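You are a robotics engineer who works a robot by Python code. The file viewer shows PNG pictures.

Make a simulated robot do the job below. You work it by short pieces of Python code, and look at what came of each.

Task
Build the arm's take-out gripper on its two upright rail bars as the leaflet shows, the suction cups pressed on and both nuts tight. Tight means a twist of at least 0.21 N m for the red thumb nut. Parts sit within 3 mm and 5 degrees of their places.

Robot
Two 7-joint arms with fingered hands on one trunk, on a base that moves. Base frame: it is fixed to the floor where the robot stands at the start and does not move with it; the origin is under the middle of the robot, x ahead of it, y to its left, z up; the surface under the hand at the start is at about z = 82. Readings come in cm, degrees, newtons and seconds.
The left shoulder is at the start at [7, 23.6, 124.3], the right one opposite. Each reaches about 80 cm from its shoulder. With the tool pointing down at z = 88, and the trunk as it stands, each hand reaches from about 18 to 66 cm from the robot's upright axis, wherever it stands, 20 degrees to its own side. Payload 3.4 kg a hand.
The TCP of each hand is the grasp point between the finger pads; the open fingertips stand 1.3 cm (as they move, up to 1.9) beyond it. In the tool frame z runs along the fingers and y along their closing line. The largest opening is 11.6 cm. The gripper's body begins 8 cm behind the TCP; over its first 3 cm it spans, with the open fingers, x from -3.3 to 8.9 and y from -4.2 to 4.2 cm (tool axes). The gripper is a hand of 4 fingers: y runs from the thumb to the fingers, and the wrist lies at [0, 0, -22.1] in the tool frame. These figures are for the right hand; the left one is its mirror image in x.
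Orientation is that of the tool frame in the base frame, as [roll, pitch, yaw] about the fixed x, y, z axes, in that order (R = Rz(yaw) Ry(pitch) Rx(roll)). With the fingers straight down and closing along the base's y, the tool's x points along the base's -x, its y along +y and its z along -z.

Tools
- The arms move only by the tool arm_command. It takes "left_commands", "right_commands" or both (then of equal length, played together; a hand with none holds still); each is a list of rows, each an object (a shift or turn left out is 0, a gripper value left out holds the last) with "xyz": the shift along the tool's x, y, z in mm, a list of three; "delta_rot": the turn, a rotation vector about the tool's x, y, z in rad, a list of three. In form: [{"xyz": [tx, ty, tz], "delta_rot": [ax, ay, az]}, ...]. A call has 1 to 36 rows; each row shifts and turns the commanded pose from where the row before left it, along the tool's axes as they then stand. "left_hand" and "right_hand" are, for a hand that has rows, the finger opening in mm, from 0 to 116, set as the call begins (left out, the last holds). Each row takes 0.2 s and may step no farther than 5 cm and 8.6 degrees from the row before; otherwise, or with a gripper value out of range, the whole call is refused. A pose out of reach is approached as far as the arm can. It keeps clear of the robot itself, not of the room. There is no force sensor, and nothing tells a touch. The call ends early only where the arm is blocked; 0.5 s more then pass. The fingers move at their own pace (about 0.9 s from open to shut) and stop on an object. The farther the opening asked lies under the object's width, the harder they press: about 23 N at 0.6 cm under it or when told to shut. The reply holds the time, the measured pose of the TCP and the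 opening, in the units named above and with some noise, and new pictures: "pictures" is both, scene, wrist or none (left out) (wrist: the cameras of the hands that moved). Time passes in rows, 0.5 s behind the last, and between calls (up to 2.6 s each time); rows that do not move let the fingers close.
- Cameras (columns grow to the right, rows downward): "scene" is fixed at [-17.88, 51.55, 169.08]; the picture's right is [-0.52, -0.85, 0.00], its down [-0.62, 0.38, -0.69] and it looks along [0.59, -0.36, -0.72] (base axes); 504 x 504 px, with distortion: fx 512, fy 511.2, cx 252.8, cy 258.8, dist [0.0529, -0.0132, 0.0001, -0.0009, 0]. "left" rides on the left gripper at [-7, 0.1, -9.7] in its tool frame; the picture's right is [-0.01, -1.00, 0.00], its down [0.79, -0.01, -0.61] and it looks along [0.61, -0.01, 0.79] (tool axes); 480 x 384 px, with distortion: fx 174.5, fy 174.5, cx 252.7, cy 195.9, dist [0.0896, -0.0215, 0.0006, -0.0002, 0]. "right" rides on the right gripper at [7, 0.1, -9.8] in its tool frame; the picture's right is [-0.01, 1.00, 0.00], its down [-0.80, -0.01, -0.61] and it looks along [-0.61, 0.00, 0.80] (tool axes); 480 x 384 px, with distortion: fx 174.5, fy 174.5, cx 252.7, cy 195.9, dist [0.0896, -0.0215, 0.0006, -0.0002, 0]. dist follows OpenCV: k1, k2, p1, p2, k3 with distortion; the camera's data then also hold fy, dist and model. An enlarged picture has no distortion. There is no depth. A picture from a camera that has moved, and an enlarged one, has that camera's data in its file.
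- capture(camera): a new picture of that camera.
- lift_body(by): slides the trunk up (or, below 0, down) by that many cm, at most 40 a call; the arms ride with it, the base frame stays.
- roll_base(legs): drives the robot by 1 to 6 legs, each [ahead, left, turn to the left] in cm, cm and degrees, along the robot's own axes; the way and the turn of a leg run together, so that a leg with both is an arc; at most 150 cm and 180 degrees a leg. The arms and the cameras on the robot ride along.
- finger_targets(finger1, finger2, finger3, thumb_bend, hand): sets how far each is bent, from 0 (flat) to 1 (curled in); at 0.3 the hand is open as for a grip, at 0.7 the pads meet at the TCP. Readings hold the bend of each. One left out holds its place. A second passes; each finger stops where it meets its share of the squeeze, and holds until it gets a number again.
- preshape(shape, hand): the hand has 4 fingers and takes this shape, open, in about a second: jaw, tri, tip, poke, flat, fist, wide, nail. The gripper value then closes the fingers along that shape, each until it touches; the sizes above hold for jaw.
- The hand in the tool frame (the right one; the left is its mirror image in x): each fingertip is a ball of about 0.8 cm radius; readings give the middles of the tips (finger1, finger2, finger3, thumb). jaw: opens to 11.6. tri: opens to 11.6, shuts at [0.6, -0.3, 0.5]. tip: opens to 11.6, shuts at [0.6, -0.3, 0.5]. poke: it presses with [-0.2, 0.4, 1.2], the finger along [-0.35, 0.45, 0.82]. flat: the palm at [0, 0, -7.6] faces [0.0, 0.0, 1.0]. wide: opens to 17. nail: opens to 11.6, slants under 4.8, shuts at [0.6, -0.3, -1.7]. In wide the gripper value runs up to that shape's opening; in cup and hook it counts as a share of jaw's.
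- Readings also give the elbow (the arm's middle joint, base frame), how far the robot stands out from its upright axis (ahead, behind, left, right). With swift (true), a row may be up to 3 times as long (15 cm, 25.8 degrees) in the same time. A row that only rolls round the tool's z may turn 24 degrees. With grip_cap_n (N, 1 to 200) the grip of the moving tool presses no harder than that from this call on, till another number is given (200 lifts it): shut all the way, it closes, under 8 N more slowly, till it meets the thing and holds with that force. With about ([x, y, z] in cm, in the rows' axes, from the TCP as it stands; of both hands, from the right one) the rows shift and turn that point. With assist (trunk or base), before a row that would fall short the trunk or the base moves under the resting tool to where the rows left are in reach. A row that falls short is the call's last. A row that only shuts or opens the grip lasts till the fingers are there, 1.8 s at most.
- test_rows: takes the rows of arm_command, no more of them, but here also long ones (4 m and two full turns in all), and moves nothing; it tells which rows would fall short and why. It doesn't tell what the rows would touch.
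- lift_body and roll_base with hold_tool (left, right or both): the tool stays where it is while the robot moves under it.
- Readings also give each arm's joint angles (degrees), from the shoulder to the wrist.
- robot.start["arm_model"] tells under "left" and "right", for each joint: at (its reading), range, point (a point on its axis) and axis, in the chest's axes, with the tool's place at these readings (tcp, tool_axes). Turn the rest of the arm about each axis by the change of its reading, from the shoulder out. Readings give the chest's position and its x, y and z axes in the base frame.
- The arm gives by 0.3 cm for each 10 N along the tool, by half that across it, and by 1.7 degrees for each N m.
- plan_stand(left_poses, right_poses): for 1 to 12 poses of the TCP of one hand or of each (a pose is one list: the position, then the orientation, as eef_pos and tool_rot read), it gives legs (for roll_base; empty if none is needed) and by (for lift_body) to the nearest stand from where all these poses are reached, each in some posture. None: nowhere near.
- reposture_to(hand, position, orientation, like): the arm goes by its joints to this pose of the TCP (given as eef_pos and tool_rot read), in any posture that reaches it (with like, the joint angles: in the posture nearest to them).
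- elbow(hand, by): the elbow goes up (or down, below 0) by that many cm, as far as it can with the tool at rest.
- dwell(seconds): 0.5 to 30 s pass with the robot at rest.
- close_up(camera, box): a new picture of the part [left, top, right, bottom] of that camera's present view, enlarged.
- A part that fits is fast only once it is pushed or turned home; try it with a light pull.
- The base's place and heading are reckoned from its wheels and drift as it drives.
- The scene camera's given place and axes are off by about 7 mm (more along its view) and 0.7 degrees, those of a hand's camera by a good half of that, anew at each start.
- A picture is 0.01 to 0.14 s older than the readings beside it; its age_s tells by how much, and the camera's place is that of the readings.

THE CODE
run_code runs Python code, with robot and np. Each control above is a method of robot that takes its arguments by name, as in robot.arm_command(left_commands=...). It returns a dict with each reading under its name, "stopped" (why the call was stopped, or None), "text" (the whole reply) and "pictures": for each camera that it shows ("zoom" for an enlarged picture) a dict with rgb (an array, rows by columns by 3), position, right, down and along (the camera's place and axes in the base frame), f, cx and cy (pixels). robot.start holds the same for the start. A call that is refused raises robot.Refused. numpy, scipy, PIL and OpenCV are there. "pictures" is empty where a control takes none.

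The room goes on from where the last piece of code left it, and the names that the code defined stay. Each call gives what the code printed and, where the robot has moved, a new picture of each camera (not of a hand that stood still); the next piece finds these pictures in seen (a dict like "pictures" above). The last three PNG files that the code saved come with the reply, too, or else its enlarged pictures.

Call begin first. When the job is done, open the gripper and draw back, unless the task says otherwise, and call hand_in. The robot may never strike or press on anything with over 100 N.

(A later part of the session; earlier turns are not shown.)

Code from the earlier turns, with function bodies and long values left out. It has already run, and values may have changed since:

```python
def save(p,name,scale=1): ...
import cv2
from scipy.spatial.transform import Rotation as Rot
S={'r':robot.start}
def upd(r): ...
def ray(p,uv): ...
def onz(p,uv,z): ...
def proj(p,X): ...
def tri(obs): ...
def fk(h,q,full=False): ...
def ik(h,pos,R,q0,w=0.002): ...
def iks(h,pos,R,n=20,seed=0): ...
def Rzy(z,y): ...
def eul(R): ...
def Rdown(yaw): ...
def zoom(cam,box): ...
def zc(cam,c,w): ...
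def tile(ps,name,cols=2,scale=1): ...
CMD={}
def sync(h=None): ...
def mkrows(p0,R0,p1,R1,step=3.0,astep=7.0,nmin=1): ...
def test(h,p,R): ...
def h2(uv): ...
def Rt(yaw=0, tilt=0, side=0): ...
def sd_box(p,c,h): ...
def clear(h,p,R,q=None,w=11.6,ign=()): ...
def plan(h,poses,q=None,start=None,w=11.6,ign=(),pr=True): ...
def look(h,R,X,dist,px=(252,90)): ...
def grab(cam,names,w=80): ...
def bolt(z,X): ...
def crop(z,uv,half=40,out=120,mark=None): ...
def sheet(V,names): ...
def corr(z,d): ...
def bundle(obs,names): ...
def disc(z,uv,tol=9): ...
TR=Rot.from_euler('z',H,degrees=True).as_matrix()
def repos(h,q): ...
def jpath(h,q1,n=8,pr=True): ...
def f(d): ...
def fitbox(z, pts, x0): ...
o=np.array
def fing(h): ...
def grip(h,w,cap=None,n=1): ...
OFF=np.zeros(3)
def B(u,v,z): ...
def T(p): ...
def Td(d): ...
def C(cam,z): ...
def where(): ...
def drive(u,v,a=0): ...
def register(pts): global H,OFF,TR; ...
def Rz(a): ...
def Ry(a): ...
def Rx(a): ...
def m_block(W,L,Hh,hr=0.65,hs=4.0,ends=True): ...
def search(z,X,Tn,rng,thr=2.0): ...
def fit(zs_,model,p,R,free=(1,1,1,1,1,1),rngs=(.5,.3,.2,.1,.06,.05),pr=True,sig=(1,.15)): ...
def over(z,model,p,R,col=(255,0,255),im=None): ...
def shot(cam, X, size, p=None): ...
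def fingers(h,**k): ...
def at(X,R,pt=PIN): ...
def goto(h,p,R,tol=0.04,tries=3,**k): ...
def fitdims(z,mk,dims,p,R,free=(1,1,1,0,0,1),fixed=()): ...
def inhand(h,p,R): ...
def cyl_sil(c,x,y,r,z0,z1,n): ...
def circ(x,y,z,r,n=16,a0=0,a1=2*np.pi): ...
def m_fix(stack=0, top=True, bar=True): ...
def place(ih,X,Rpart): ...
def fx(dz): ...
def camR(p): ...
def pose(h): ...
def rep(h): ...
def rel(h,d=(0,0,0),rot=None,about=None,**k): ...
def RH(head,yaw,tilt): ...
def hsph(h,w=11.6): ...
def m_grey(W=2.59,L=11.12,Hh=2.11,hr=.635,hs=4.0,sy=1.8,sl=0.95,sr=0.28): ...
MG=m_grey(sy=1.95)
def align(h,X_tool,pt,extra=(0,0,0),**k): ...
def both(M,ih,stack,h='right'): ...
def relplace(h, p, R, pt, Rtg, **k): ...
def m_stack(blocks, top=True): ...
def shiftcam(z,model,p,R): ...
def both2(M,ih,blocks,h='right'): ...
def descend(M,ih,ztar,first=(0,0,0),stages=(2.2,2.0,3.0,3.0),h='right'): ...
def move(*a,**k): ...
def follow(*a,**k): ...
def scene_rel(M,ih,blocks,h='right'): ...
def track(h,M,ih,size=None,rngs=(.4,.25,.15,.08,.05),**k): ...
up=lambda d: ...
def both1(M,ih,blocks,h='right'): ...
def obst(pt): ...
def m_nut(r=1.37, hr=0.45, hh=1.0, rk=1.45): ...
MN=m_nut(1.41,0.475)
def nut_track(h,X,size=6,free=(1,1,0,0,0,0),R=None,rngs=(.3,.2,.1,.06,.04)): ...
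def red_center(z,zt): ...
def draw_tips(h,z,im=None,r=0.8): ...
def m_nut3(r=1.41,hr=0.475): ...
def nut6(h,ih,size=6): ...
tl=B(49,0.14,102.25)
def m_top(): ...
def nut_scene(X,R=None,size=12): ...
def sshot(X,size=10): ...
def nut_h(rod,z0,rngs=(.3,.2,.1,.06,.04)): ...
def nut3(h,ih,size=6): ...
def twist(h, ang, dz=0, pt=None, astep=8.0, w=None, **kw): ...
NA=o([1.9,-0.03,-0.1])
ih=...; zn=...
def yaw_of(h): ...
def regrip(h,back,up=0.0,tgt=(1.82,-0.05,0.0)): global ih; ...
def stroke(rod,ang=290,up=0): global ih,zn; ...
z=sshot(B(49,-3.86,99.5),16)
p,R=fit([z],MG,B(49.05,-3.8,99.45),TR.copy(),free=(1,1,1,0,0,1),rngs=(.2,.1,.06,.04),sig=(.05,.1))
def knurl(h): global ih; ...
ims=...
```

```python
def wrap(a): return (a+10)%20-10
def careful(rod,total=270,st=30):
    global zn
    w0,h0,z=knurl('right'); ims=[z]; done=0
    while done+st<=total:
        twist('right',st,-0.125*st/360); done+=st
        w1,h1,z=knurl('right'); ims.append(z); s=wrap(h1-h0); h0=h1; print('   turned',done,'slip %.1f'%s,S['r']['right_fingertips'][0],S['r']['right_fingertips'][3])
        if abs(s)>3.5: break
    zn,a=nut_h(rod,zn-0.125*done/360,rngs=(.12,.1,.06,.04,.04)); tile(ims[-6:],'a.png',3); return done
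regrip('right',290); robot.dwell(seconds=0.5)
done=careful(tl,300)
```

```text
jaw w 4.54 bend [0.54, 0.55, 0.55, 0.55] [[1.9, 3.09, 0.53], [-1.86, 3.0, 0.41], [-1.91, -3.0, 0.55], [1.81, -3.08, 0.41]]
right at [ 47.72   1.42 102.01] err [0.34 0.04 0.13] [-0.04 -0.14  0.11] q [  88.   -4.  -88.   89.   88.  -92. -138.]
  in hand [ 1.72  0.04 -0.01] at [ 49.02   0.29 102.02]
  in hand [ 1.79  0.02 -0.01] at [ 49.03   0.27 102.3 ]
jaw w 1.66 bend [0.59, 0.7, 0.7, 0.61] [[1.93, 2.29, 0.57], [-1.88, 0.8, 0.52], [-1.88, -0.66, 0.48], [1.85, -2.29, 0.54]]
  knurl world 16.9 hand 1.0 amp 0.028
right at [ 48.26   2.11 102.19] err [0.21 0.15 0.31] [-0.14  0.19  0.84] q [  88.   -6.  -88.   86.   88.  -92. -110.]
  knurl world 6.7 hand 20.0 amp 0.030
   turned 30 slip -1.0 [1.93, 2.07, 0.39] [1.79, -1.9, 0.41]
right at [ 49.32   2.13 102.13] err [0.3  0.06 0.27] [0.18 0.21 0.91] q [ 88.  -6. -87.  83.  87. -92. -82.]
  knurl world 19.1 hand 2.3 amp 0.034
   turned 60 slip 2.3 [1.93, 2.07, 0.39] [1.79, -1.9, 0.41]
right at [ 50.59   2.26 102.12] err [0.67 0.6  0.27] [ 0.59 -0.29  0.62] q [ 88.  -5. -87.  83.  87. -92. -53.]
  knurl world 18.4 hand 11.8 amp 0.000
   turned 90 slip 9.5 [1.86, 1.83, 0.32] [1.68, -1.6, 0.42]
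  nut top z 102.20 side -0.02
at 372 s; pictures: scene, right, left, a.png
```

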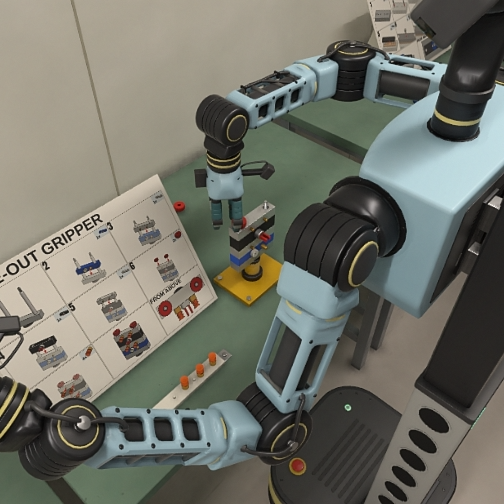

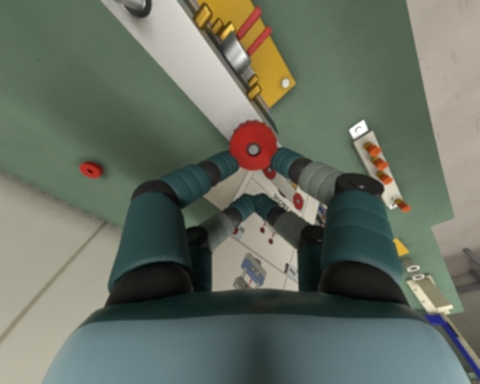

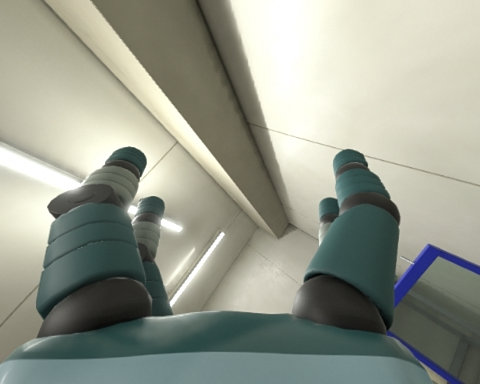

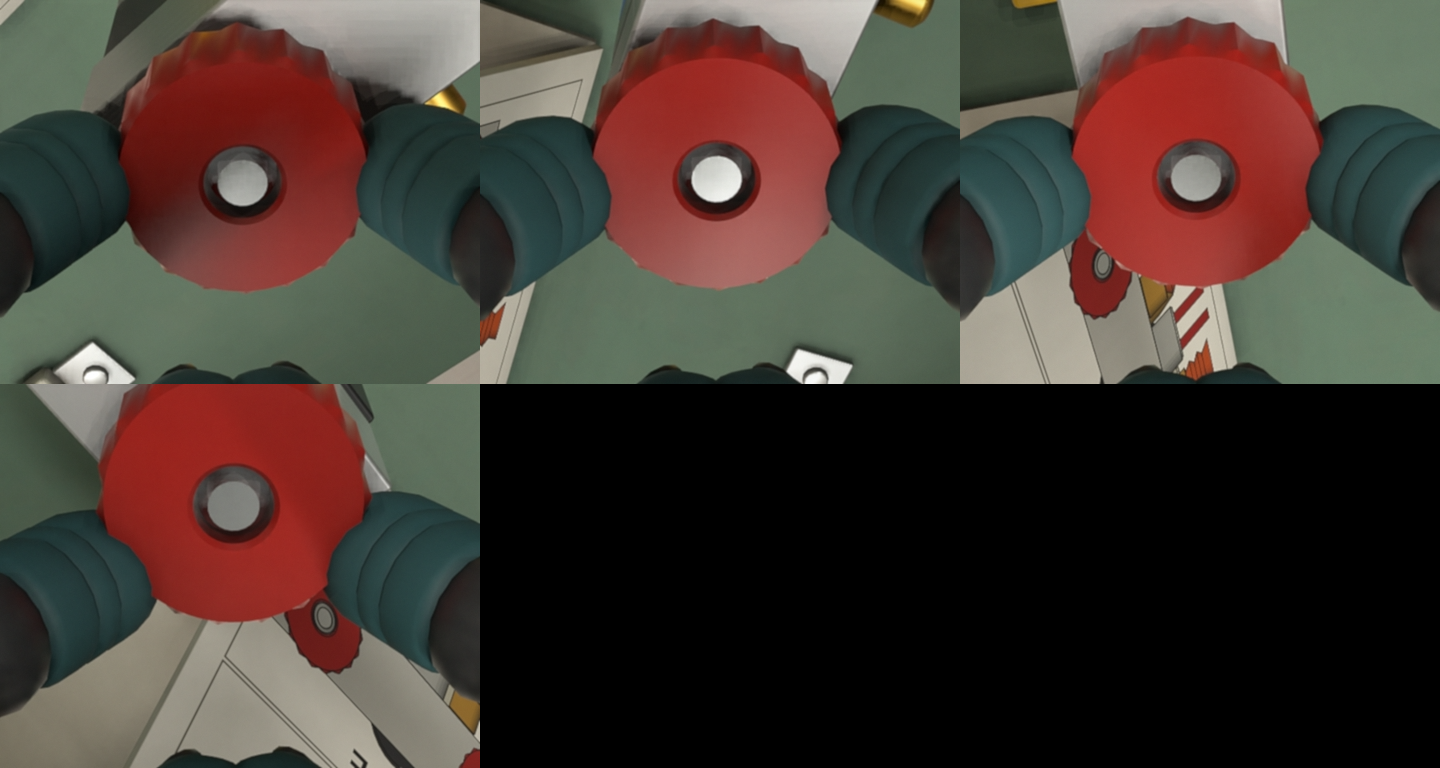

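```python
def m_topbar():
    b=m_block(2.59,11.12,2.11)
    def g(c):
        return [(p,t) for p,t in b(c) if p[2]>1.0 and np.hypot(p[0],abs(p[1])-4)>1.9]
    return g
def hand_vs_fix(h='right'):
    # hand yaw and position measured against the fixture only
    z=robot.capture(camera=h)['pictures'][h]; ph,Rh=pose(h)
    zs_=[shot(h,B(49,-3.86+y,100.5),9) for y in(-3,0)]
    p,R=fit(zs_,m_topbar(),B(49.07,-3.85,99.55),TR.copy(),free=(1,1,0,0,0,1),rngs=(.5,.3,.15,.08,.04),pr=False)
    x=R.T@Rh[:,0]; a=np.degrees(np.arctan2(-x[1],-x[0])); print('  hand yaw vs bar %.2f (cmd %.2f, read %.2f)'%(a,yaw_of(h),np.degrees(np.arctan2(*(-Td(Rh[:,0]))[[1,0]]))),'pos',R.T@(ph-p))
    return a,over(zs_[0],m_topbar(),p,R)
print(where(),T(S['r']['chest position']))
a,i1=hand_vs_fix()
grip('right',50,n=3); rep('right'); print(where(),T(S['r']['chest position']))
a,i2=hand_vs_fix()
ih,b=nut3('right',(o([1.9,0,0]),ih[1])); w,hh,z=knurl('right')
tile([i1,i2,z],'a.png',3)
```

```text
[ 12.12 -10.1   -0.31] [ 12.65  -9.46 124.11]
  hand yaw vs bar 51.45 (cmd 50.00, read 50.62) pos [1.57 6.13 2.57]
jaw w 5.03 bend [0.53, 0.53, 0.53, 0.52] [[1.95, 3.29, 0.53], [-1.91, 3.22, 0.57], [-1.94, -3.24, 0.54], [1.89, -3.31, 0.44]]
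right at [ 50.18   1.72 102.18] err [0.25 0.06 0.32] [ 0.08 -0.17  0.41] q [ 88.  -5. -88.  83.  88. -92. -53.]
[ 12.11 -10.11  -0.31] [ 12.33  -9.94 124.26]
  hand yaw vs bar 51.01 (cmd 50.00, read 50.41) pos [1.08 5.5  2.63]
  in hand [ 1.86 -0.08  0.05] at [ 49.05   0.23 102.12]
  knurl world 19.6 hand 13.3 amp 0.033
at 374 s; pictures: scene, right, a.png
```

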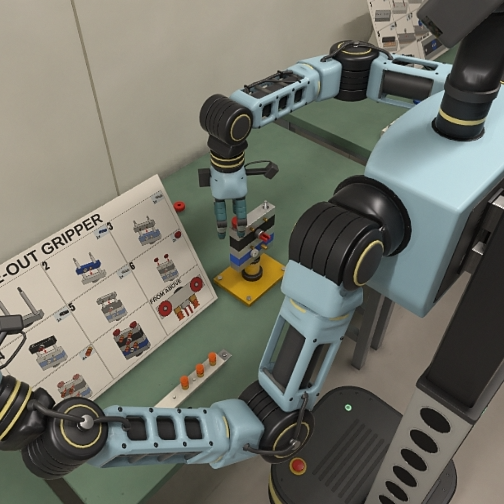

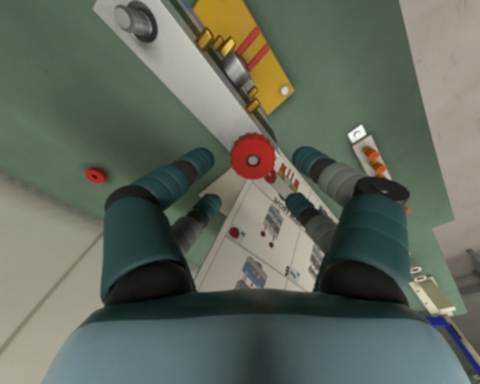

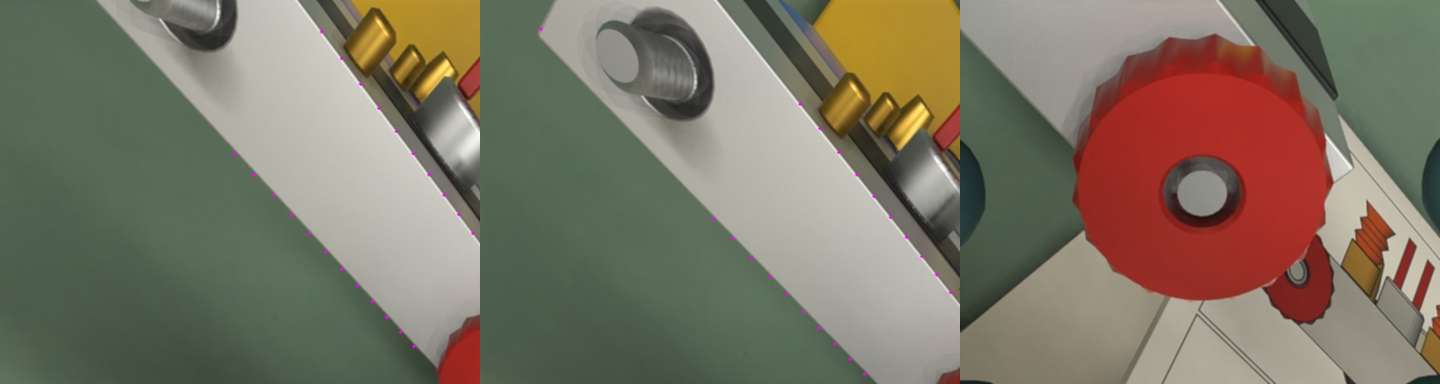

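```python
def torque_test(steps,st=4,pt=None):
    out=[]
    for k in range(steps+1):
        if k: twist('right',st,0,pt=pt)
        upd(robot.dwell(seconds=0.5))
        a,_=hand_vs_fix(); w,hh,z=knurl('right'); ph,Rh=pose('right')
        out.append((yaw_of('right'),a-yaw_of('right'),w,hh)); print('   tips',S['r']['right_fingertips'])
    print(np.array(out)); return z
twist('right',-55)
ih,b=nut3('right',(o([1.85,-.05,0]),ih[1])); align('right',ih[0],(1.8,-0.05,0)); upd(robot.dwell(seconds=0.5)); ih,b=nut3('right',ih)
a0,_=hand_vs_fix(); knurl('right')
grip('right',0,n=4)
z=torque_test(5); save(z,'a.png')
```

```text
right at [ 48.43   2.14 102.3 ] err [0.22 0.12 0.45] [0.08 0.04 0.39] q [  88.   -6.  -87.   86.   88.  -92. -104.]
  in hand [ 1.96 -0.1   0.12] at [ 49.05   0.27 102.18]
right at [ 48.63   1.98 102.28] err [0.33 0.11 0.54] [ 0.09 -0.    0.28] q [  88.   -6.  -87.   86.   87.  -92. -105.]
  in hand [ 1.81 -0.02  0.01] at [ 49.12   0.26 102.24]
  hand yaw vs bar 105.31 (cmd 105.00, read 105.28) pos [-0.5   5.67  2.7 ]
  knurl world 19.4 hand 18.2 amp 0.032
jaw w 1.65 bend [0.61, 0.71, 0.71, 0.61] [[1.97, 2.08, 0.38], [-1.9, 0.5, 0.46], [-1.9, -0.54, 0.42], [1.87, -1.92, 0.45]]
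  hand yaw vs bar 104.79 (cmd 105.00, read 105.37) pos [-0.43  5.98  2.53]
  knurl world 19.4 hand 18.1 amp 0.032
   tips [[1.87, 2.06, 0.4], [-1.9, 0.5, 0.46], [-1.9, -0.54, 0.42], [1.97, -1.85, 0.43]]
right at [ 48.74   2.04 102.06] err [0.32 0.14 0.33] [-0.04  0.12  0.55] q [  88.   -6.  -88.   85.   88.  -92. -101.]
  hand yaw vs bar 101.02 (cmd 101.00, read 101.53) pos [-0.34  5.53  2.54]
  knurl world 19.4 hand 2.0 amp 0.032
   tips [[1.91, 2.03, 0.43], [-1.9, 0.5, 0.46], [-1.9, -0.54, 0.42], [1.89, -1.97, 0.44]]
right at [ 48.72   2.1  102.17] err [0.16 0.17 0.44] [0.08 0.42 0.41] q [ 88.  -6. -87.  85.  88. -92. -98.]
  hand yaw vs bar 97.08 (cmd 97.00, read 97.40) pos [-0.18  6.21  2.61]
  knurl world 19.0 hand 5.7 amp 0.030
   tips [[1.92, 1.98, 0.42], [-1.91, 0.48, 0.33], [-1.9, -0.54, 0.42], [1.86, -1.87, 0.36]]
right at [ 48.93   1.98 102.23] err [0.24 0.04 0.5 ] [-0.05  0.09  0.56] q [ 88.  -6. -87.  84.  87. -92. -94.]
  hand yaw vs bar 94.07 (cmd 93.00, read 93.54) pos [-0.15  5.86  2.68]
  knurl world 19.5 hand 10.1 amp 0.033
   tips [[1.92, 1.98, 0.42], [-1.91, 0.48, 0.33], [-1.9, -0.54, 0.42], [1.89, -1.89, 0.31]]
right at [ 49.15   2.02 102.2 ] err [0.33 0.08 0.47] [-0.04  0.24  0.82] q [ 89.  -6. -88.  84.  89. -92. -90.]
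  hand yaw vs bar 90.52 (cmd 89.00, read 89.79) pos [-0.04  5.85  2.65]
  knurl world 19.0 hand 13.3 amp 0.033
   tips [[1.92, 1.98, 0.42], [-1.91, 0.48, 0.33], [-1.9, -0.54, 0.42], [1.89, -1.89, 0.31]]
right at [ 49.19   2.   102.11] err [0.24 0.06 0.38] [-0.07  0.16  0.75] q [ 89.  -6. -88.  84.  88. -92. -86.]
  hand yaw vs bar 86.27 (cmd 85.00, read 85.75) pos [0.05 5.82 2.57]
  knurl world 19.0 hand 17.3 amp 0.033
   tips [[1.92, 1.98, 0.42], [-1.91, 0.48, 0.33], [-1.9, -0.54, 0.42], [1.72, -1.8, 0.32]]
[[105.    -0.21  19.36  18.08]
 [101.     0.02  19.41   1.97]
 [ 97.     0.08  19.05   5.73]
 [ 93.     1.07  19.52  10.07]
 [ 89.     1.52  19.    13.3 ]
 [ 85.     1.27  18.95  17.29]]
at 387 s; pictures: scene, right, a.png
```

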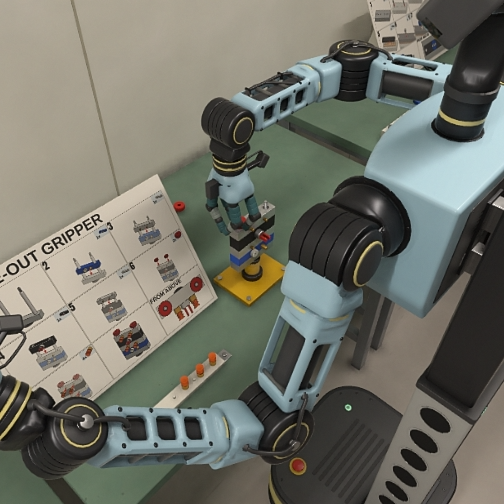

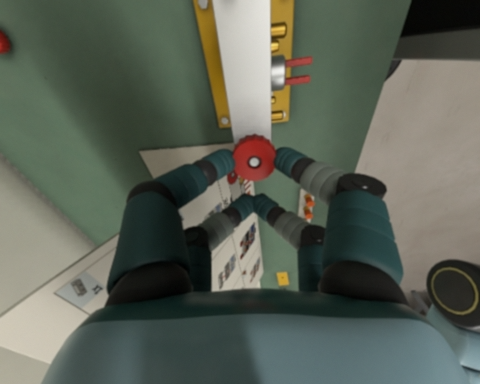

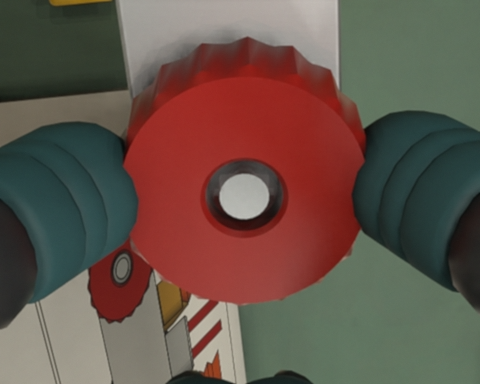

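```python
def lag(h='right'):
    ph,Rh=pose(h); return np.degrees(Td(Rot.from_matrix(Rh@CMD[h][1].T).as_rotvec()))[2]
def four_test(steps,st=4):
    out=[]
    for k in range(steps+1):
        if k: twist('right',st,0,pt=o([0,0,0.]))
        upd(robot.dwell(seconds=0.5))
        zs=sshot(o([*(CMD['right'][0][:2]),102]),10)
        out.append((yaw_of('right'),lag())); print('   tips',S['r']['right_fingertips'],'lag %.2f'%out[-1][1])
    print(np.array(out))
grip('right',46,n=2); upd(robot.dwell(seconds=0.5)); print('lag free',lag()); w,hh,z=knurl('right')
twist('right',-20,0.1)
ih,b=nut3('right',ih)
align('right',ih[0],(-0.08,-0.05,0.0),step=0.7)
ih,b=nut3('right',(o([-0.08,-.05,0]),ih[1])); align('right',ih[0],(-0.08,-0.05,-0.1)); upd(robot.dwell(seconds=0.5))
ih,b=nut3('right',ih); print('lag free',lag()); knurl('right')
fingers('right',finger1=0.71,finger2=0.71,finger3=0.71,thumb_bend=0.71)
tile([b,shot('right',tl,8),sshot(tl,12)],'a.png',3)
```

```text
jaw w 4.65 bend [0.54, 0.55, 0.54, 0.53] [[1.93, 3.09, 0.41], [-1.88, 3.02, 0.46], [-1.89, -3.06, 0.57], [1.84, -3.09, 0.45]]
lag free 0.33615807184750396
  knurl world 19.1 hand 17.8 amp 0.033
right at [ 48.67   2.02 102.28] err [0.37 0.15 0.44] [ 0.01 -0.    0.27] q [  88.   -6.  -88.   85.   88.  -92. -105.]
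  in hand [1.81 0.01 0.04] at [ 49.14   0.27 102.23]
right at [ 48.96   0.12 102.3 ] err [0.22 0.09 0.51] [0.1  0.05 0.24] q [  88.   -2.  -88.   89.   88.  -92. -105.]
  in hand [-0.05 -0.16  0.05] at [ 49.1    0.2  102.25]
right at [ 49.16   0.08 101.98] err [0.32 0.06 0.35] [-0.05  0.12  0.22] q [  88.   -2.  -88.   89.   88.  -92. -105.]
  in hand [-0.39 -0.15  0.28] at [ 49.23   0.5  101.69]
lag free 0.21610328969581888
  knurl world 19.0 hand 17.9 amp 0.026
fingers w 0.0 bend [0.7, 0.66, 0.68, 0.7] [[1.92, 0.84, 0.49], [-1.89, 1.31, 0.57], [-1.93, -1.08, 0.56], [1.92, -0.6, 0.45]]
at 393 s; pictures: scene, right, a.png
```

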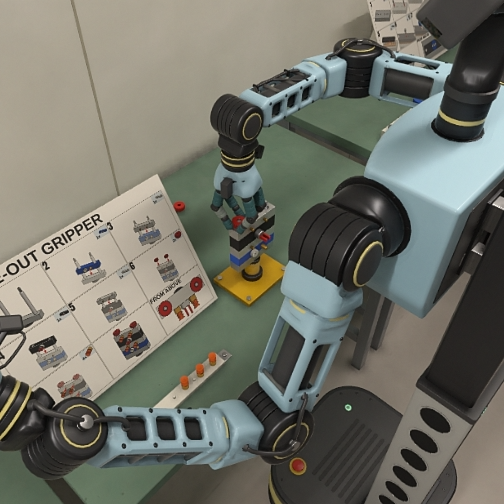

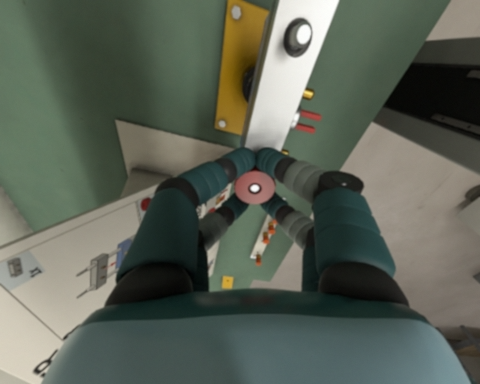

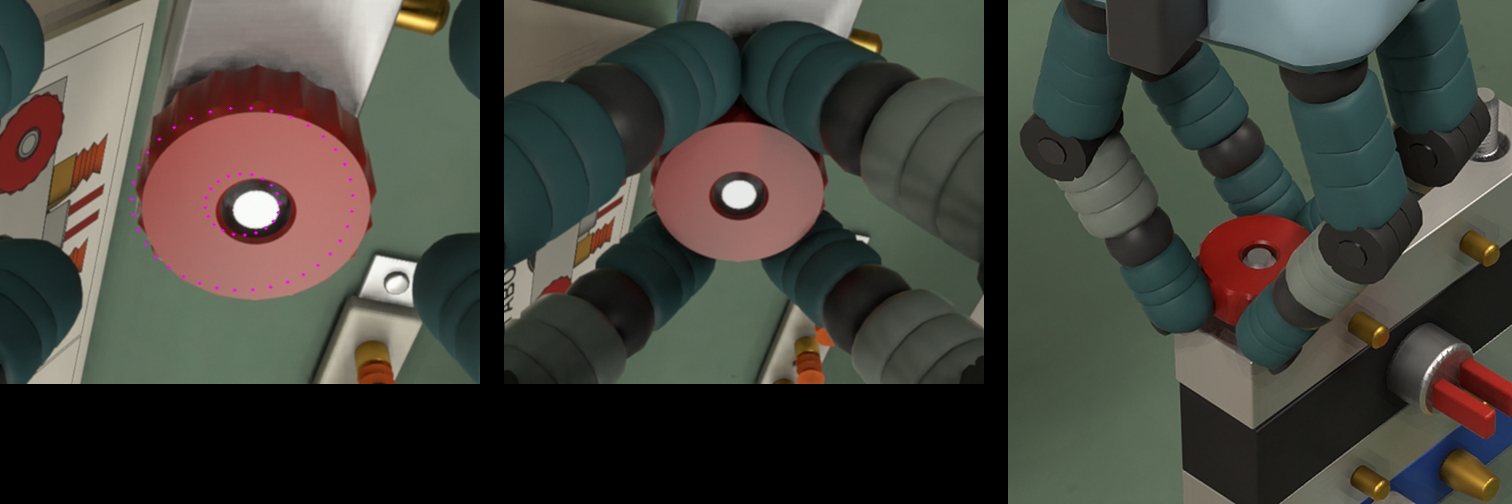

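```python
align('right',(-0.12,0.03,0),(0,0,0))
fingers('right',finger1=0.71,finger2=0.71,finger3=0.71,thumb_bend=0.71)
four_test(6)
tile([shot('right',tl,8),sshot(tl,12)],'a.png',2)
```

```text
right at [ 49.11   0.09 102.07] err [ 0.33 -0.04  0.44] [0.   0.25 0.21] q [  88.   -2.  -88.   89.   88.  -92. -105.]
fingers w 0.0 bend [0.71, 0.67, 0.69, 0.72] [[1.91, 0.65, 0.5], [-1.86, 1.13, 0.66], [-1.85, -0.99, 0.55], [1.96, -0.75, 0.39]]
   tips [[1.91, 0.65, 0.5], [-1.86, 1.13, 0.66], [-1.85, -0.99, 0.55], [1.96, -0.75, 0.39]] lag 0.15
right at [ 49.04   0.13 102.05] err [0.25 0.   0.41] [-0.24 -0.05  0.27] q [  88.   -2.  -88.   89.   88.  -92. -101.]
   tips [[1.82, 0.74, 0.25], [-1.86, 1.13, 0.66], [-1.92, -0.83, 0.4], [1.89, -0.58, 0.38]] lag 0.32
right at [ 48.9    0.22 102.18] err [0.12 0.09 0.55] [-0.1   0.02  0.5 ] q [ 88.  -2. -88.  89.  88. -92. -97.]
   tips [[1.91, 0.54, 0.43], [-1.84, 0.4, 0.24], [-1.94, -0.58, 0.37], [1.77, -0.9, 0.43]] lag 0.58
right at [ 49.01   0.26 102.26] err [0.23 0.13 0.63] [0.06 0.29 0.33] q [ 88.  -2. -88.  88.  88. -92. -93.]
   tips [[1.91, 0.67, 0.39], [-1.91, 0.61, 0.28], [-1.86, -0.81, 0.49], [1.76, -0.8, 0.3]] lag 0.26
right at [ 48.99   0.37 102.21] err [0.2  0.24 0.57] [ 0.03 -0.09  0.44] q [ 88.  -2. -88.  89.  88. -92. -89.]
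   tips [[1.84, 0.94, 0.32], [-1.97, 0.58, 0.33], [-2.01, -0.82, 0.25], [1.97, -0.58, 0.37]] lag 0.37
right at [ 48.92   0.23 102.19] err [0.14 0.1  0.55] [-0.15  0.03  0.34] q [ 88.  -2. -88.  89.  88. -92. -85.]
   tips [[1.9, 0.58, 0.46], [-1.93, 0.69, 0.43], [-1.86, -0.65, 0.57], [1.78, -0.73, 0.47]] lag 0.29
right at [ 48.79   0.27 102.2 ] err [0.01 0.15 0.56] [-0.02  0.14  0.37] q [ 88.  -2. -88.  89.  88. -92. -81.]
   tips [[1.93, 0.76, 0.29], [-1.89, 0.55, 0.32], [-1.91, -0.85, 0.25], [2.16, -0.25, 0.37]] lag 0.52
[[105.     0.15]
 [101.     0.32]
 [ 97.     0.58]
 [ 93.     0.26]
 [ 89.     0.37]
 [ 85.     0.29]
 [ 81.     0.52]]
at 404 s; pictures: scene, right, a.png
```

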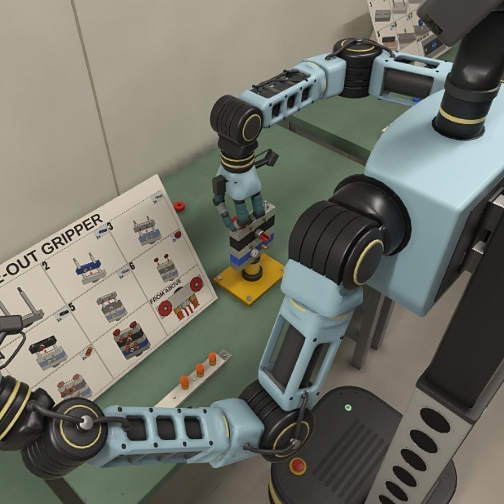

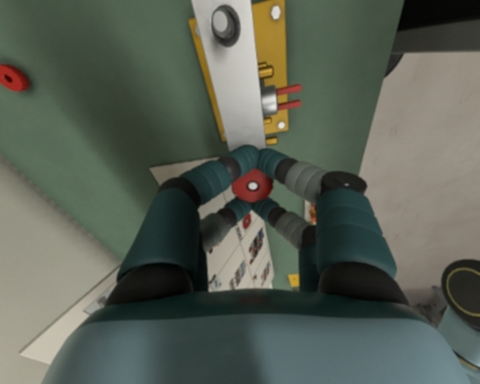

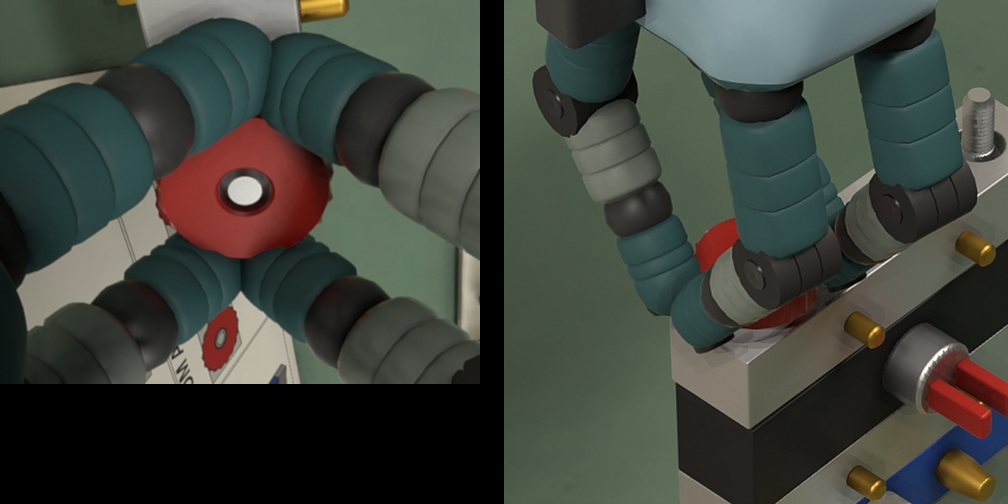

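```python
fingers('right',finger1=0.54,finger2=0.54,finger3=0.54,thumb_bend=0.54)
twist('right',-30,0.1,pt=o([0,0,0.]))
align('right',(0,0,0),(1.9,0,0),step=0.7)
def center_nut(tgt=(1.8,-0.05,-0.02),x0=(1.85,-.05,0)):
    global ih
    upd(robot.dwell(seconds=0.5)); ph,Rh=pose('right'); z=shot('right',ph+Rh@o(x0),9); X=red_center(z,(ph+Rh@o(x0))[2])
    ih,b=nut3('right',(inhand('right',X,TR)[0],ih[1]))
    for k in range(2):
        d=ih[0]-o(tgt); assert np.abs(d).max()<0.7
        if np.abs(d).max()<0.07: break
        align('right',ih[0],tgt,quiet=True); upd(robot.dwell(seconds=0.5)); ih,b=nut3('right',(o(tgt),ih[1]))
    return b
center_nut(); knurl('right'); ims=[]
for sh in('jaw','tip','tri'):
    upd(robot.preshape(shape=sh,hand='right')) if False else None
print(S['r']['right_shape'])
```

```text
fingers w 4.68 bend [0.55, 0.55, 0.54, 0.54] [[1.82, 2.95, 0.42], [-1.9, 2.96, 0.5], [-1.88, -3.08, 0.36], [1.84, -3.1, 0.5]]
right at [ 49.     0.12 102.06] err [ 0.21 -0.01  0.33] [0.05 0.03 0.18] q [  87.   -2.  -88.   89.   87.  -92. -111.]
right at [ 48.31   1.87 102.17] err [ 0.21 -0.03  0.44] [0.06 0.06 0.04] q [  87.   -5.  -87.   86.   87.  -92. -110.]
  in hand [ 1.78 -0.07  0.02] at [ 49.     0.26 102.14]
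  knurl world 19.3 hand 12.3 amp 0.032
fingers
at 408 s; pictures: scene, right, 1249_zoom.png, 1253_zoom.png, 1257_zoom.png
```

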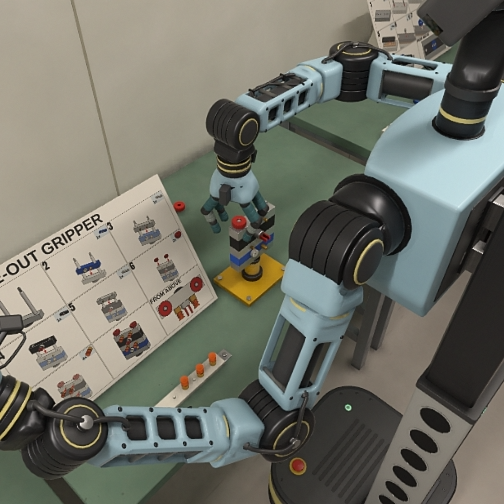

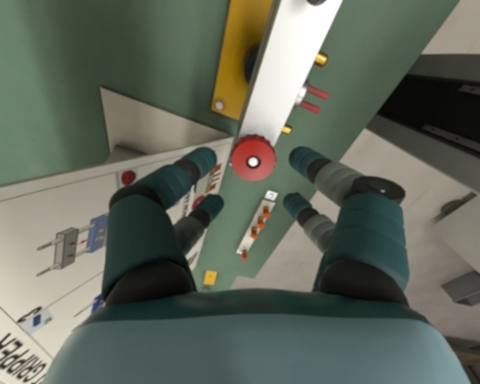

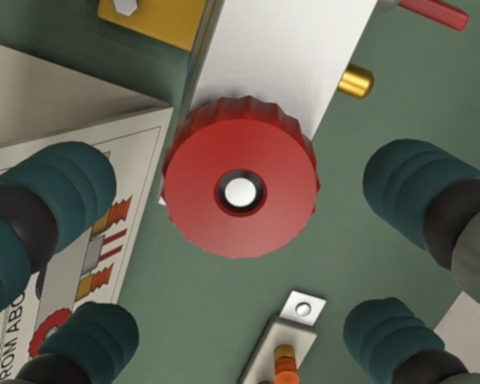

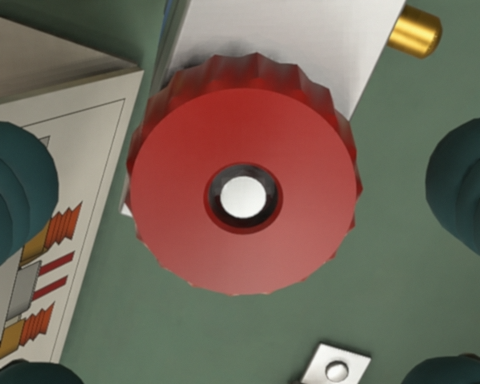

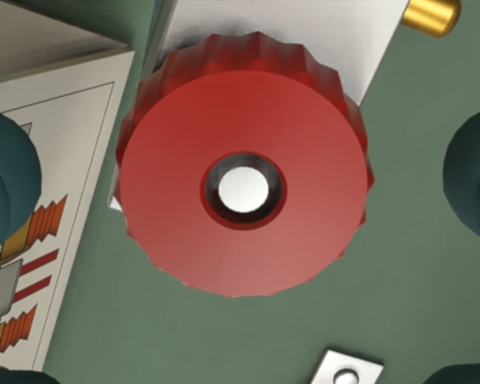

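```python
ims=[]
for sh in('tip','tri','jaw'):
    upd(robot.preshape(shape=sh,hand='right')); grip('right',40); grip('right',0,cap=200,n=6); upd(robot.dwell(seconds=1)); fing('right')
    t=S['r']['right_fingertips']; print(sh,'gap',t[0][1]-t[3][1]); ims.append(shot('right',tl,6)); grip('right',46)
fingers('right',finger1=0.8,thumb_bend=0.8); upd(robot.dwell(seconds=1)); fing('right'); t=S['r']['right_fingertips']; print('targets gap',t[0][1]-t[3][1]); ims.append(shot('right',tl,6))
tile(ims,'a.png',2,1.3)
```

```text
tip w 4.0 bend [0.56, 0.56, 0.56, 0.56] [[1.91, 2.92, 0.47], [-1.89, 2.81, 0.43], [-1.9, -2.75, 0.47], [1.9, -2.77, 0.54]]
tip w 1.97 bend [0.62, 0.72, 0.72, 0.61] [[1.87, 1.99, 0.44], [-1.94, 0.47, 0.25], [-1.88, -0.49, 0.18], [1.91, -1.93, 0.41]]
tip w 1.98 bend [0.62, 0.72, 0.72, 0.61] [[1.87, 1.99, 0.44], [-1.94, 0.47, 0.25], [-1.88, -0.49, 0.18], [1.91, -1.93, 0.41]]
tip gap 3.92
tip w 4.57 bend [0.54, 0.55, 0.55, 0.54] [[1.93, 3.08, 0.52], [-1.92, 3.03, 0.43], [-1.91, -2.99, 0.38], [1.86, -3.09, 0.58]]
tri w 4.03 bend [0.56, 0.57, 0.57, 0.56] [[1.88, 2.81, 0.39], [-1.88, 2.82, 0.42], [-1.87, -2.64, 0.42], [1.76, -2.87, 0.42]]
tri w 1.96 bend [0.62, 0.72, 0.72, 0.61] [[1.92, 1.95, 0.37], [-1.92, 0.43, 0.15], [-1.88, -0.67, 0.2], [1.84, -1.88, 0.43]]
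tri w 1.96 bend [0.62, 0.72, 0.72, 0.61] [[1.92, 1.95, 0.37], [-1.92, 0.43, 0.15], [-1.88, -0.67, 0.2], [1.84, -1.88, 0.43]]
tri gap 3.83
tri w 4.65 bend [0.54, 0.55, 0.55, 0.54] [[1.92, 3.26, 0.41], [-1.91, 2.99, 0.45], [-1.87, -2.92, 0.43], [1.88, -3.16, 0.37]]
jaw w 3.87 bend [0.56, 0.56, 0.56, 0.56] [[1.89, 2.83, 0.5], [-1.88, 2.75, 0.49], [-1.83, -2.76, 0.43], [1.78, -2.82, 0.52]]
jaw w 1.63 bend [0.62, 0.72, 0.72, 0.61] [[1.91, 2.03, 0.45], [-1.9, 0.48, 0.37], [-1.94, -0.55, 0.42], [1.78, -1.97, 0.39]]
jaw w 1.6 bend [0.62, 0.71, 0.71, 0.61] [[1.91, 2.03, 0.45], [-1.9, 0.48, 0.37], [-1.94, -0.55, 0.42], [1.93, -1.93, 0.39]]
jaw gap 3.96
jaw w 4.68 bend [0.54, 0.54, 0.54, 0.53] [[1.87, 3.15, 0.46], [-1.93, 3.07, 0.48], [-1.92, -3.13, 0.51], [1.88, -3.13, 0.36]]
fingers w 2.46 bend [0.59, 0.54, 0.54, 0.64] [[1.89, 2.41, 0.38], [-1.93, 3.07, 0.48], [-1.92, -3.13, 0.51], [1.96, -1.58, 0.39]]
fingers w 2.46 bend [0.59, 0.54, 0.54, 0.64] [[1.89, 2.41, 0.38], [-1.93, 3.07, 0.48], [-1.92, -3.13, 0.51], [1.86, -1.51, 0.39]]
targets gap 3.92
at 433 s; pictures: scene, right, a.png
```

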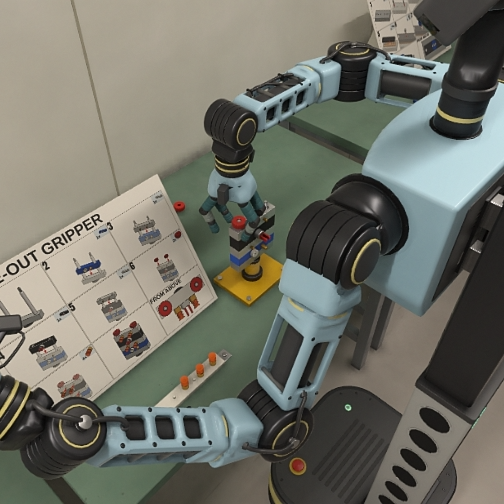

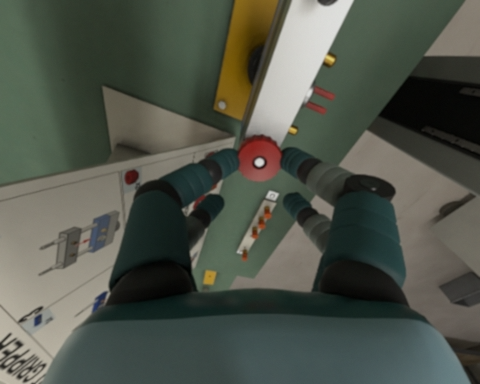

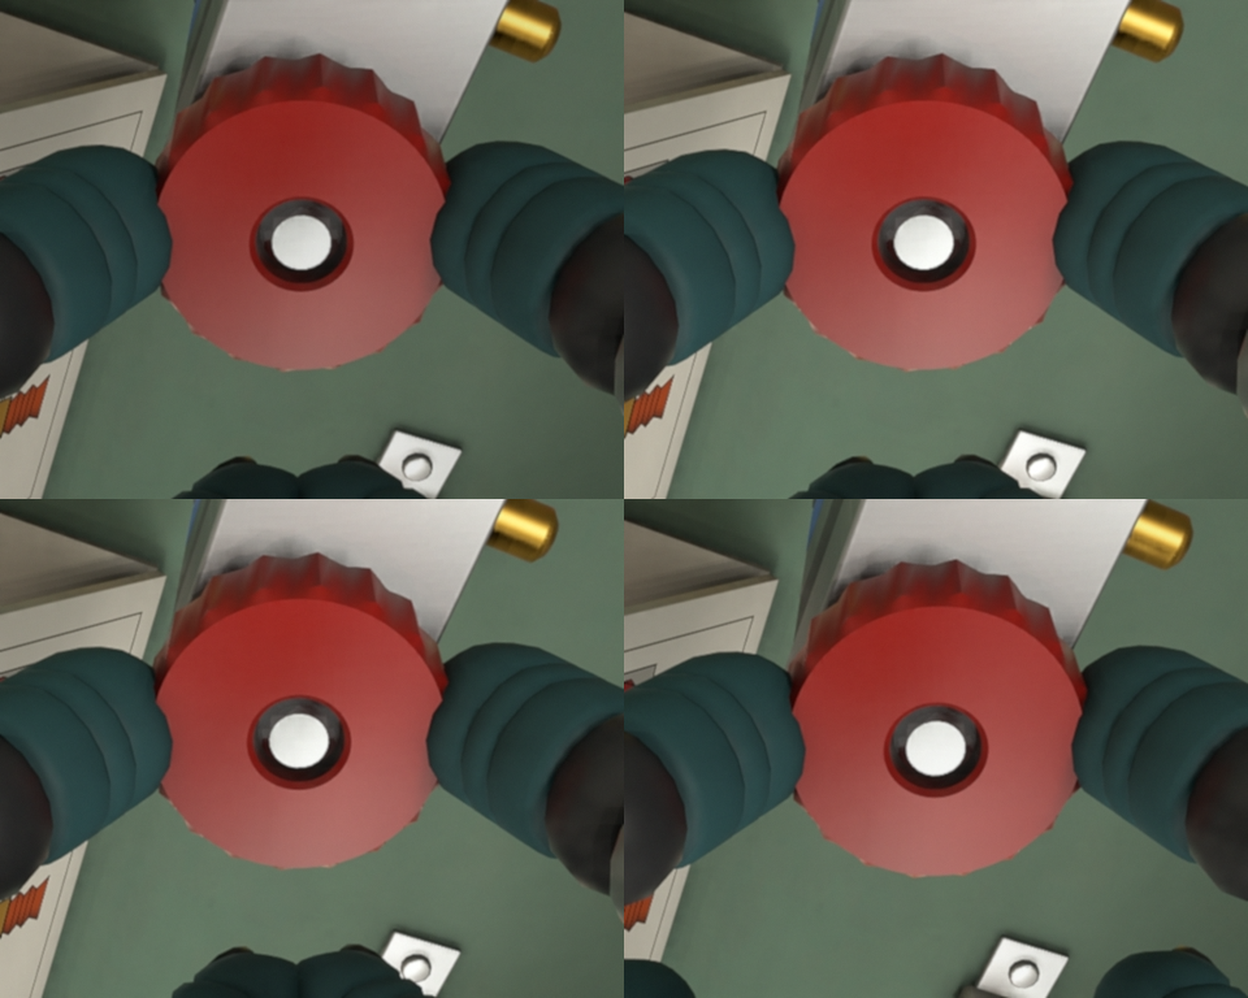

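```python
grip('right',46); center_nut(tgt=(1.8,-0.05,-0.12)); z0=ih[0][2]
grip('right',0,n=6); upd(robot.dwell(seconds=0.5)); ih,b=nut3('right',ih); z1_=ih[0][2]; zr0=pose('right')[0][2]; tot=0
for k in range(6):
    rel('right',(0,0,0.2),quiet=True); tot+=0.2; ih,b=nut3('right',ih); zr=pose('right')[0][2]
    print('cmd up %.1f hand rose %.2f (reading %.2f)'%(tot,ih[0][2]-z1_,zr-zr0),S['r']['right_fingertips'][0],S['r']['right_fingertips'][3])
    if ih[0][2]-z1_>0.4: break
rel('right',(0,0,-tot),quiet=True); grip('right',46); zn,a=nut_h(tl,102.19); center_nut(); knurl('right'); save(a,'a.png')
```

```text
jaw w 4.84 bend [0.55, 0.51, 0.51, 0.54] [[1.87, 2.95, 0.46], [-1.94, 3.61, 0.52], [-1.96, -3.58, 0.59], [1.89, -3.06, 0.43]]
  in hand [ 1.79 -0.07  0.03] at [ 49.07   0.24 102.13]
  in hand [ 1.83  0.02 -0.05] at [ 48.94   0.32 102.14]
jaw w 1.7 bend [0.62, 0.72, 0.71, 0.61] [[1.95, 2.13, 0.36], [-1.97, 0.42, 0.41], [-1.88, -0.57, 0.41], [1.8, -1.85, 0.3]]
  in hand [ 1.83  0.04 -0.11] at [ 48.93   0.2  102.11]
  in hand [ 1.84  0.03 -0.09] at [ 48.93   0.2  102.11]
cmd up 0.2 hand rose 0.02 (reading 0.02) [1.95, 2.13, 0.36] [1.8, -1.85, 0.3]
  in hand [ 1.86  0.03 -0.06] at [ 49.01   0.19 102.22]
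cmd up 0.4 hand rose 0.05 (reading 0.16) [1.95, 2.13, 0.36] [1.8, -1.85, 0.3]
  in hand [ 1.86  0.03 -0.02] at [ 49.     0.18 102.2 ]
cmd up 0.6 hand rose 0.09 (reading 0.18) [1.95, 2.13, 0.36] [1.8, -1.85, 0.3]
  in hand [ 2.36 -0.01 -0.75] at [ 49.18  -0.28 103.83]
cmd up 0.8 hand rose -0.64 (reading 1.08) [1.96, 1.41, 0.25] [1.79, -1.33, 0.14]
  in hand [ 2.38 -0.11 -0.76] at [ 49.33  -0.15 103.58]
cmd up 1.0 hand rose -0.65 (reading 0.81) [1.96, 1.41, 0.25] [1.79, -1.33, 0.14]
  in hand [ 2.37 -0.12 -0.72] at [ 49.34  -0.23 103.72]
cmd up 1.2 hand rose -0.61 (reading 1.00) [1.96, 1.41, 0.25] [1.79, -1.33, 0.14]
jaw w 4.66 bend [0.53, 0.55, 0.54, 0.54] [[1.85, 3.2, 0.46], [-1.91, 3.02, 0.53], [-1.9, -3.14, 0.51], [1.82, -3.21, 0.47]]
  nut top z 102.18 side -0.01
  in hand [ 1.93 -0.11 -0.01] at [ 49.06   0.16 102.22]
  in hand [ 1.72 -0.06 -0.07] at [ 49.01   0.24 102.19]
  in hand [ 1.85 -0.04 -0.03] at [ 48.92   0.26 102.19]
  knurl world 19.2 hand 12.1 amp 0.032
at 447 s; pictures: scene, right, a.png
```

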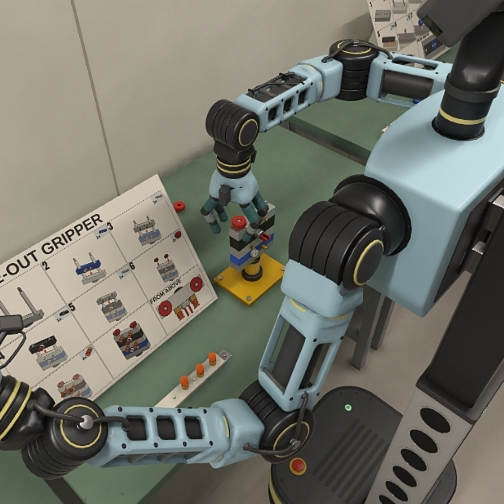

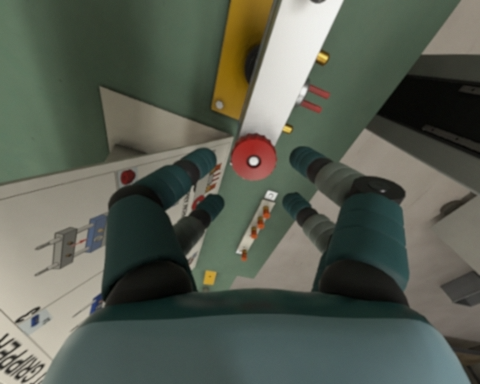

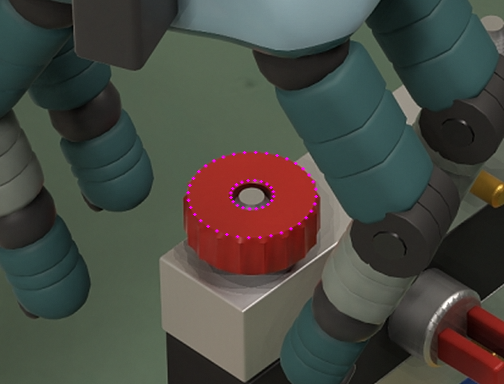

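```python
def state():
    global ih
    upd(robot.dwell(seconds=0.5)); t=S['r']['right_fingertips']; ph,Rh=pose('right')
    X=red_center(shot('right',ph+Rh@o([1.85,0,0]),10),102.19+OFF[2]); ih,b=nut3('right',(inhand('right',X,TR)[0],ih[1]))
    print('  tips',t[0],t[3],'gap %.2f'%(t[0][1]-t[3][1]),'lag %.2f'%lag(),'hand err',(Rh.T@(ph-CMD['right'][0])).round(2)); return b
state()
fingers('right',finger1=0.8,thumb_bend=0.8); state()
for k in range(3):
    align('right',(0,-0.3,0),(0,0,0),quiet=True); b=state()
save(b,'a.png')
```

```text
in hand [ 1.85 -0.04 -0.03] at [ 48.92   0.26 102.2 ]
  tips [1.85, 3.2, 0.46] [1.82, -3.21, 0.47] gap 6.41 lag 0.19 hand err [-0.08 -0.04 -0.54]
fingers w 2.47 bend [0.59, 0.55, 0.54, 0.64] [[1.92, 2.43, 0.46], [-1.91, 3.02, 0.53], [-1.9, -3.14, 0.51], [1.77, -1.6, 0.45]]
  in hand [ 1.82  0.31 -0.09] at [ 48.97   0.19 102.13]
  tips [1.92, 2.43, 0.46] [1.77, -1.6, 0.45] gap 4.03 lag 0.51 hand err [ 0.03 -0.39 -0.42]
  in hand [ 1.84  0.49 -0.11] at [ 48.98   0.25 102.25]
  tips [1.92, 2.59, 0.46] [1.74, -1.42, 0.37] gap 4.01 lag 0.34 hand err [-0.02 -0.32 -0.51]
  in hand [ 1.84  0.6  -0.12] at [ 49.08   0.27 102.17]
  tips [1.92, 2.69, 0.46] [1.75, -1.24, 0.31] gap 3.93 lag 0.36 hand err [-0.02 -0.22 -0.42]
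  in hand [ 1.81  0.85 -0.11] at [ 49.     0.15 102.12]
  tips [1.87, 2.95, 0.51] [1.76, -1.18, 0.26] gap 4.13 lag 0.24 hand err [ 0.1  -0.06 -0.38]
at 453 s; pictures: scene, right, a.png
```

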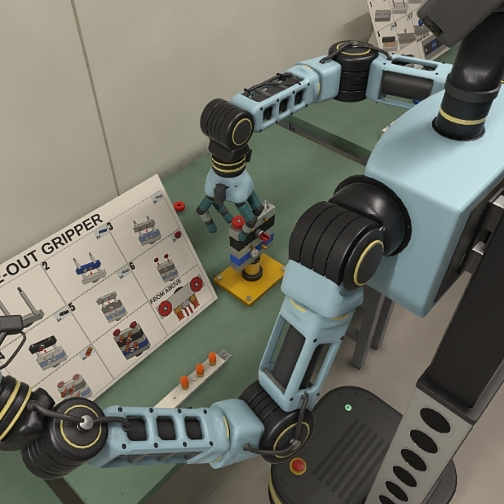

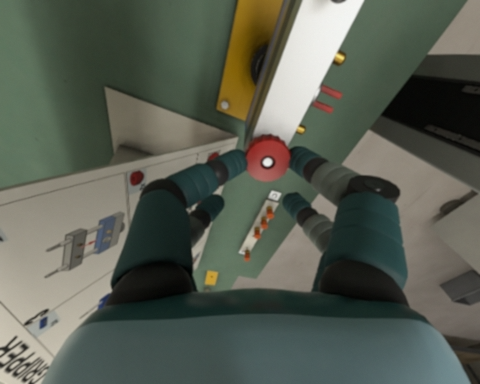

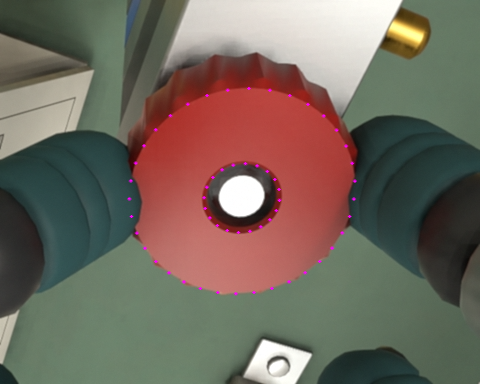

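```python
for k in range(5):
    align('right',(0,0.3,0),(0,0,0),quiet=True); b=state()
save(b,'a.png')
```

```text
in hand [ 1.79  0.79 -0.11] at [ 49.05   0.28 102.16]
  tips [1.87, 2.95, 0.51] [1.76, -1.18, 0.26] gap 4.13 lag 0.33 hand err [ 0.01 -0.4  -0.42]
  in hand [ 1.79  0.63 -0.1 ] at [ 49.05   0.2  102.16]
  tips [1.91, 2.76, 0.47] [1.81, -1.2, 0.25] gap 3.96 lag 0.34 hand err [ 0.09 -0.5  -0.43]
  in hand [ 1.8   0.41 -0.09] at [ 48.98   0.24 102.13]
  tips [1.95, 2.54, 0.47] [1.81, -1.33, 0.35] gap 3.87 lag 0.45 hand err [ 0.01 -0.52 -0.42]
  in hand [ 1.8   0.22 -0.07] at [ 49.01   0.24 102.21]
  tips [1.89, 2.31, 0.51] [1.82, -1.59, 0.44] gap 3.90 lag 0.58 hand err [ 0.03 -0.66 -0.52]
  in hand [ 1.79  0.08 -0.05] at [ 49.1    0.23 102.23]
  tips [1.93, 2.19, 0.44] [1.79, -1.78, 0.44] gap 3.97 lag 0.64 hand err [ 0.09 -0.9  -0.55]
at 458 s; pictures: scene, right, a.png
```

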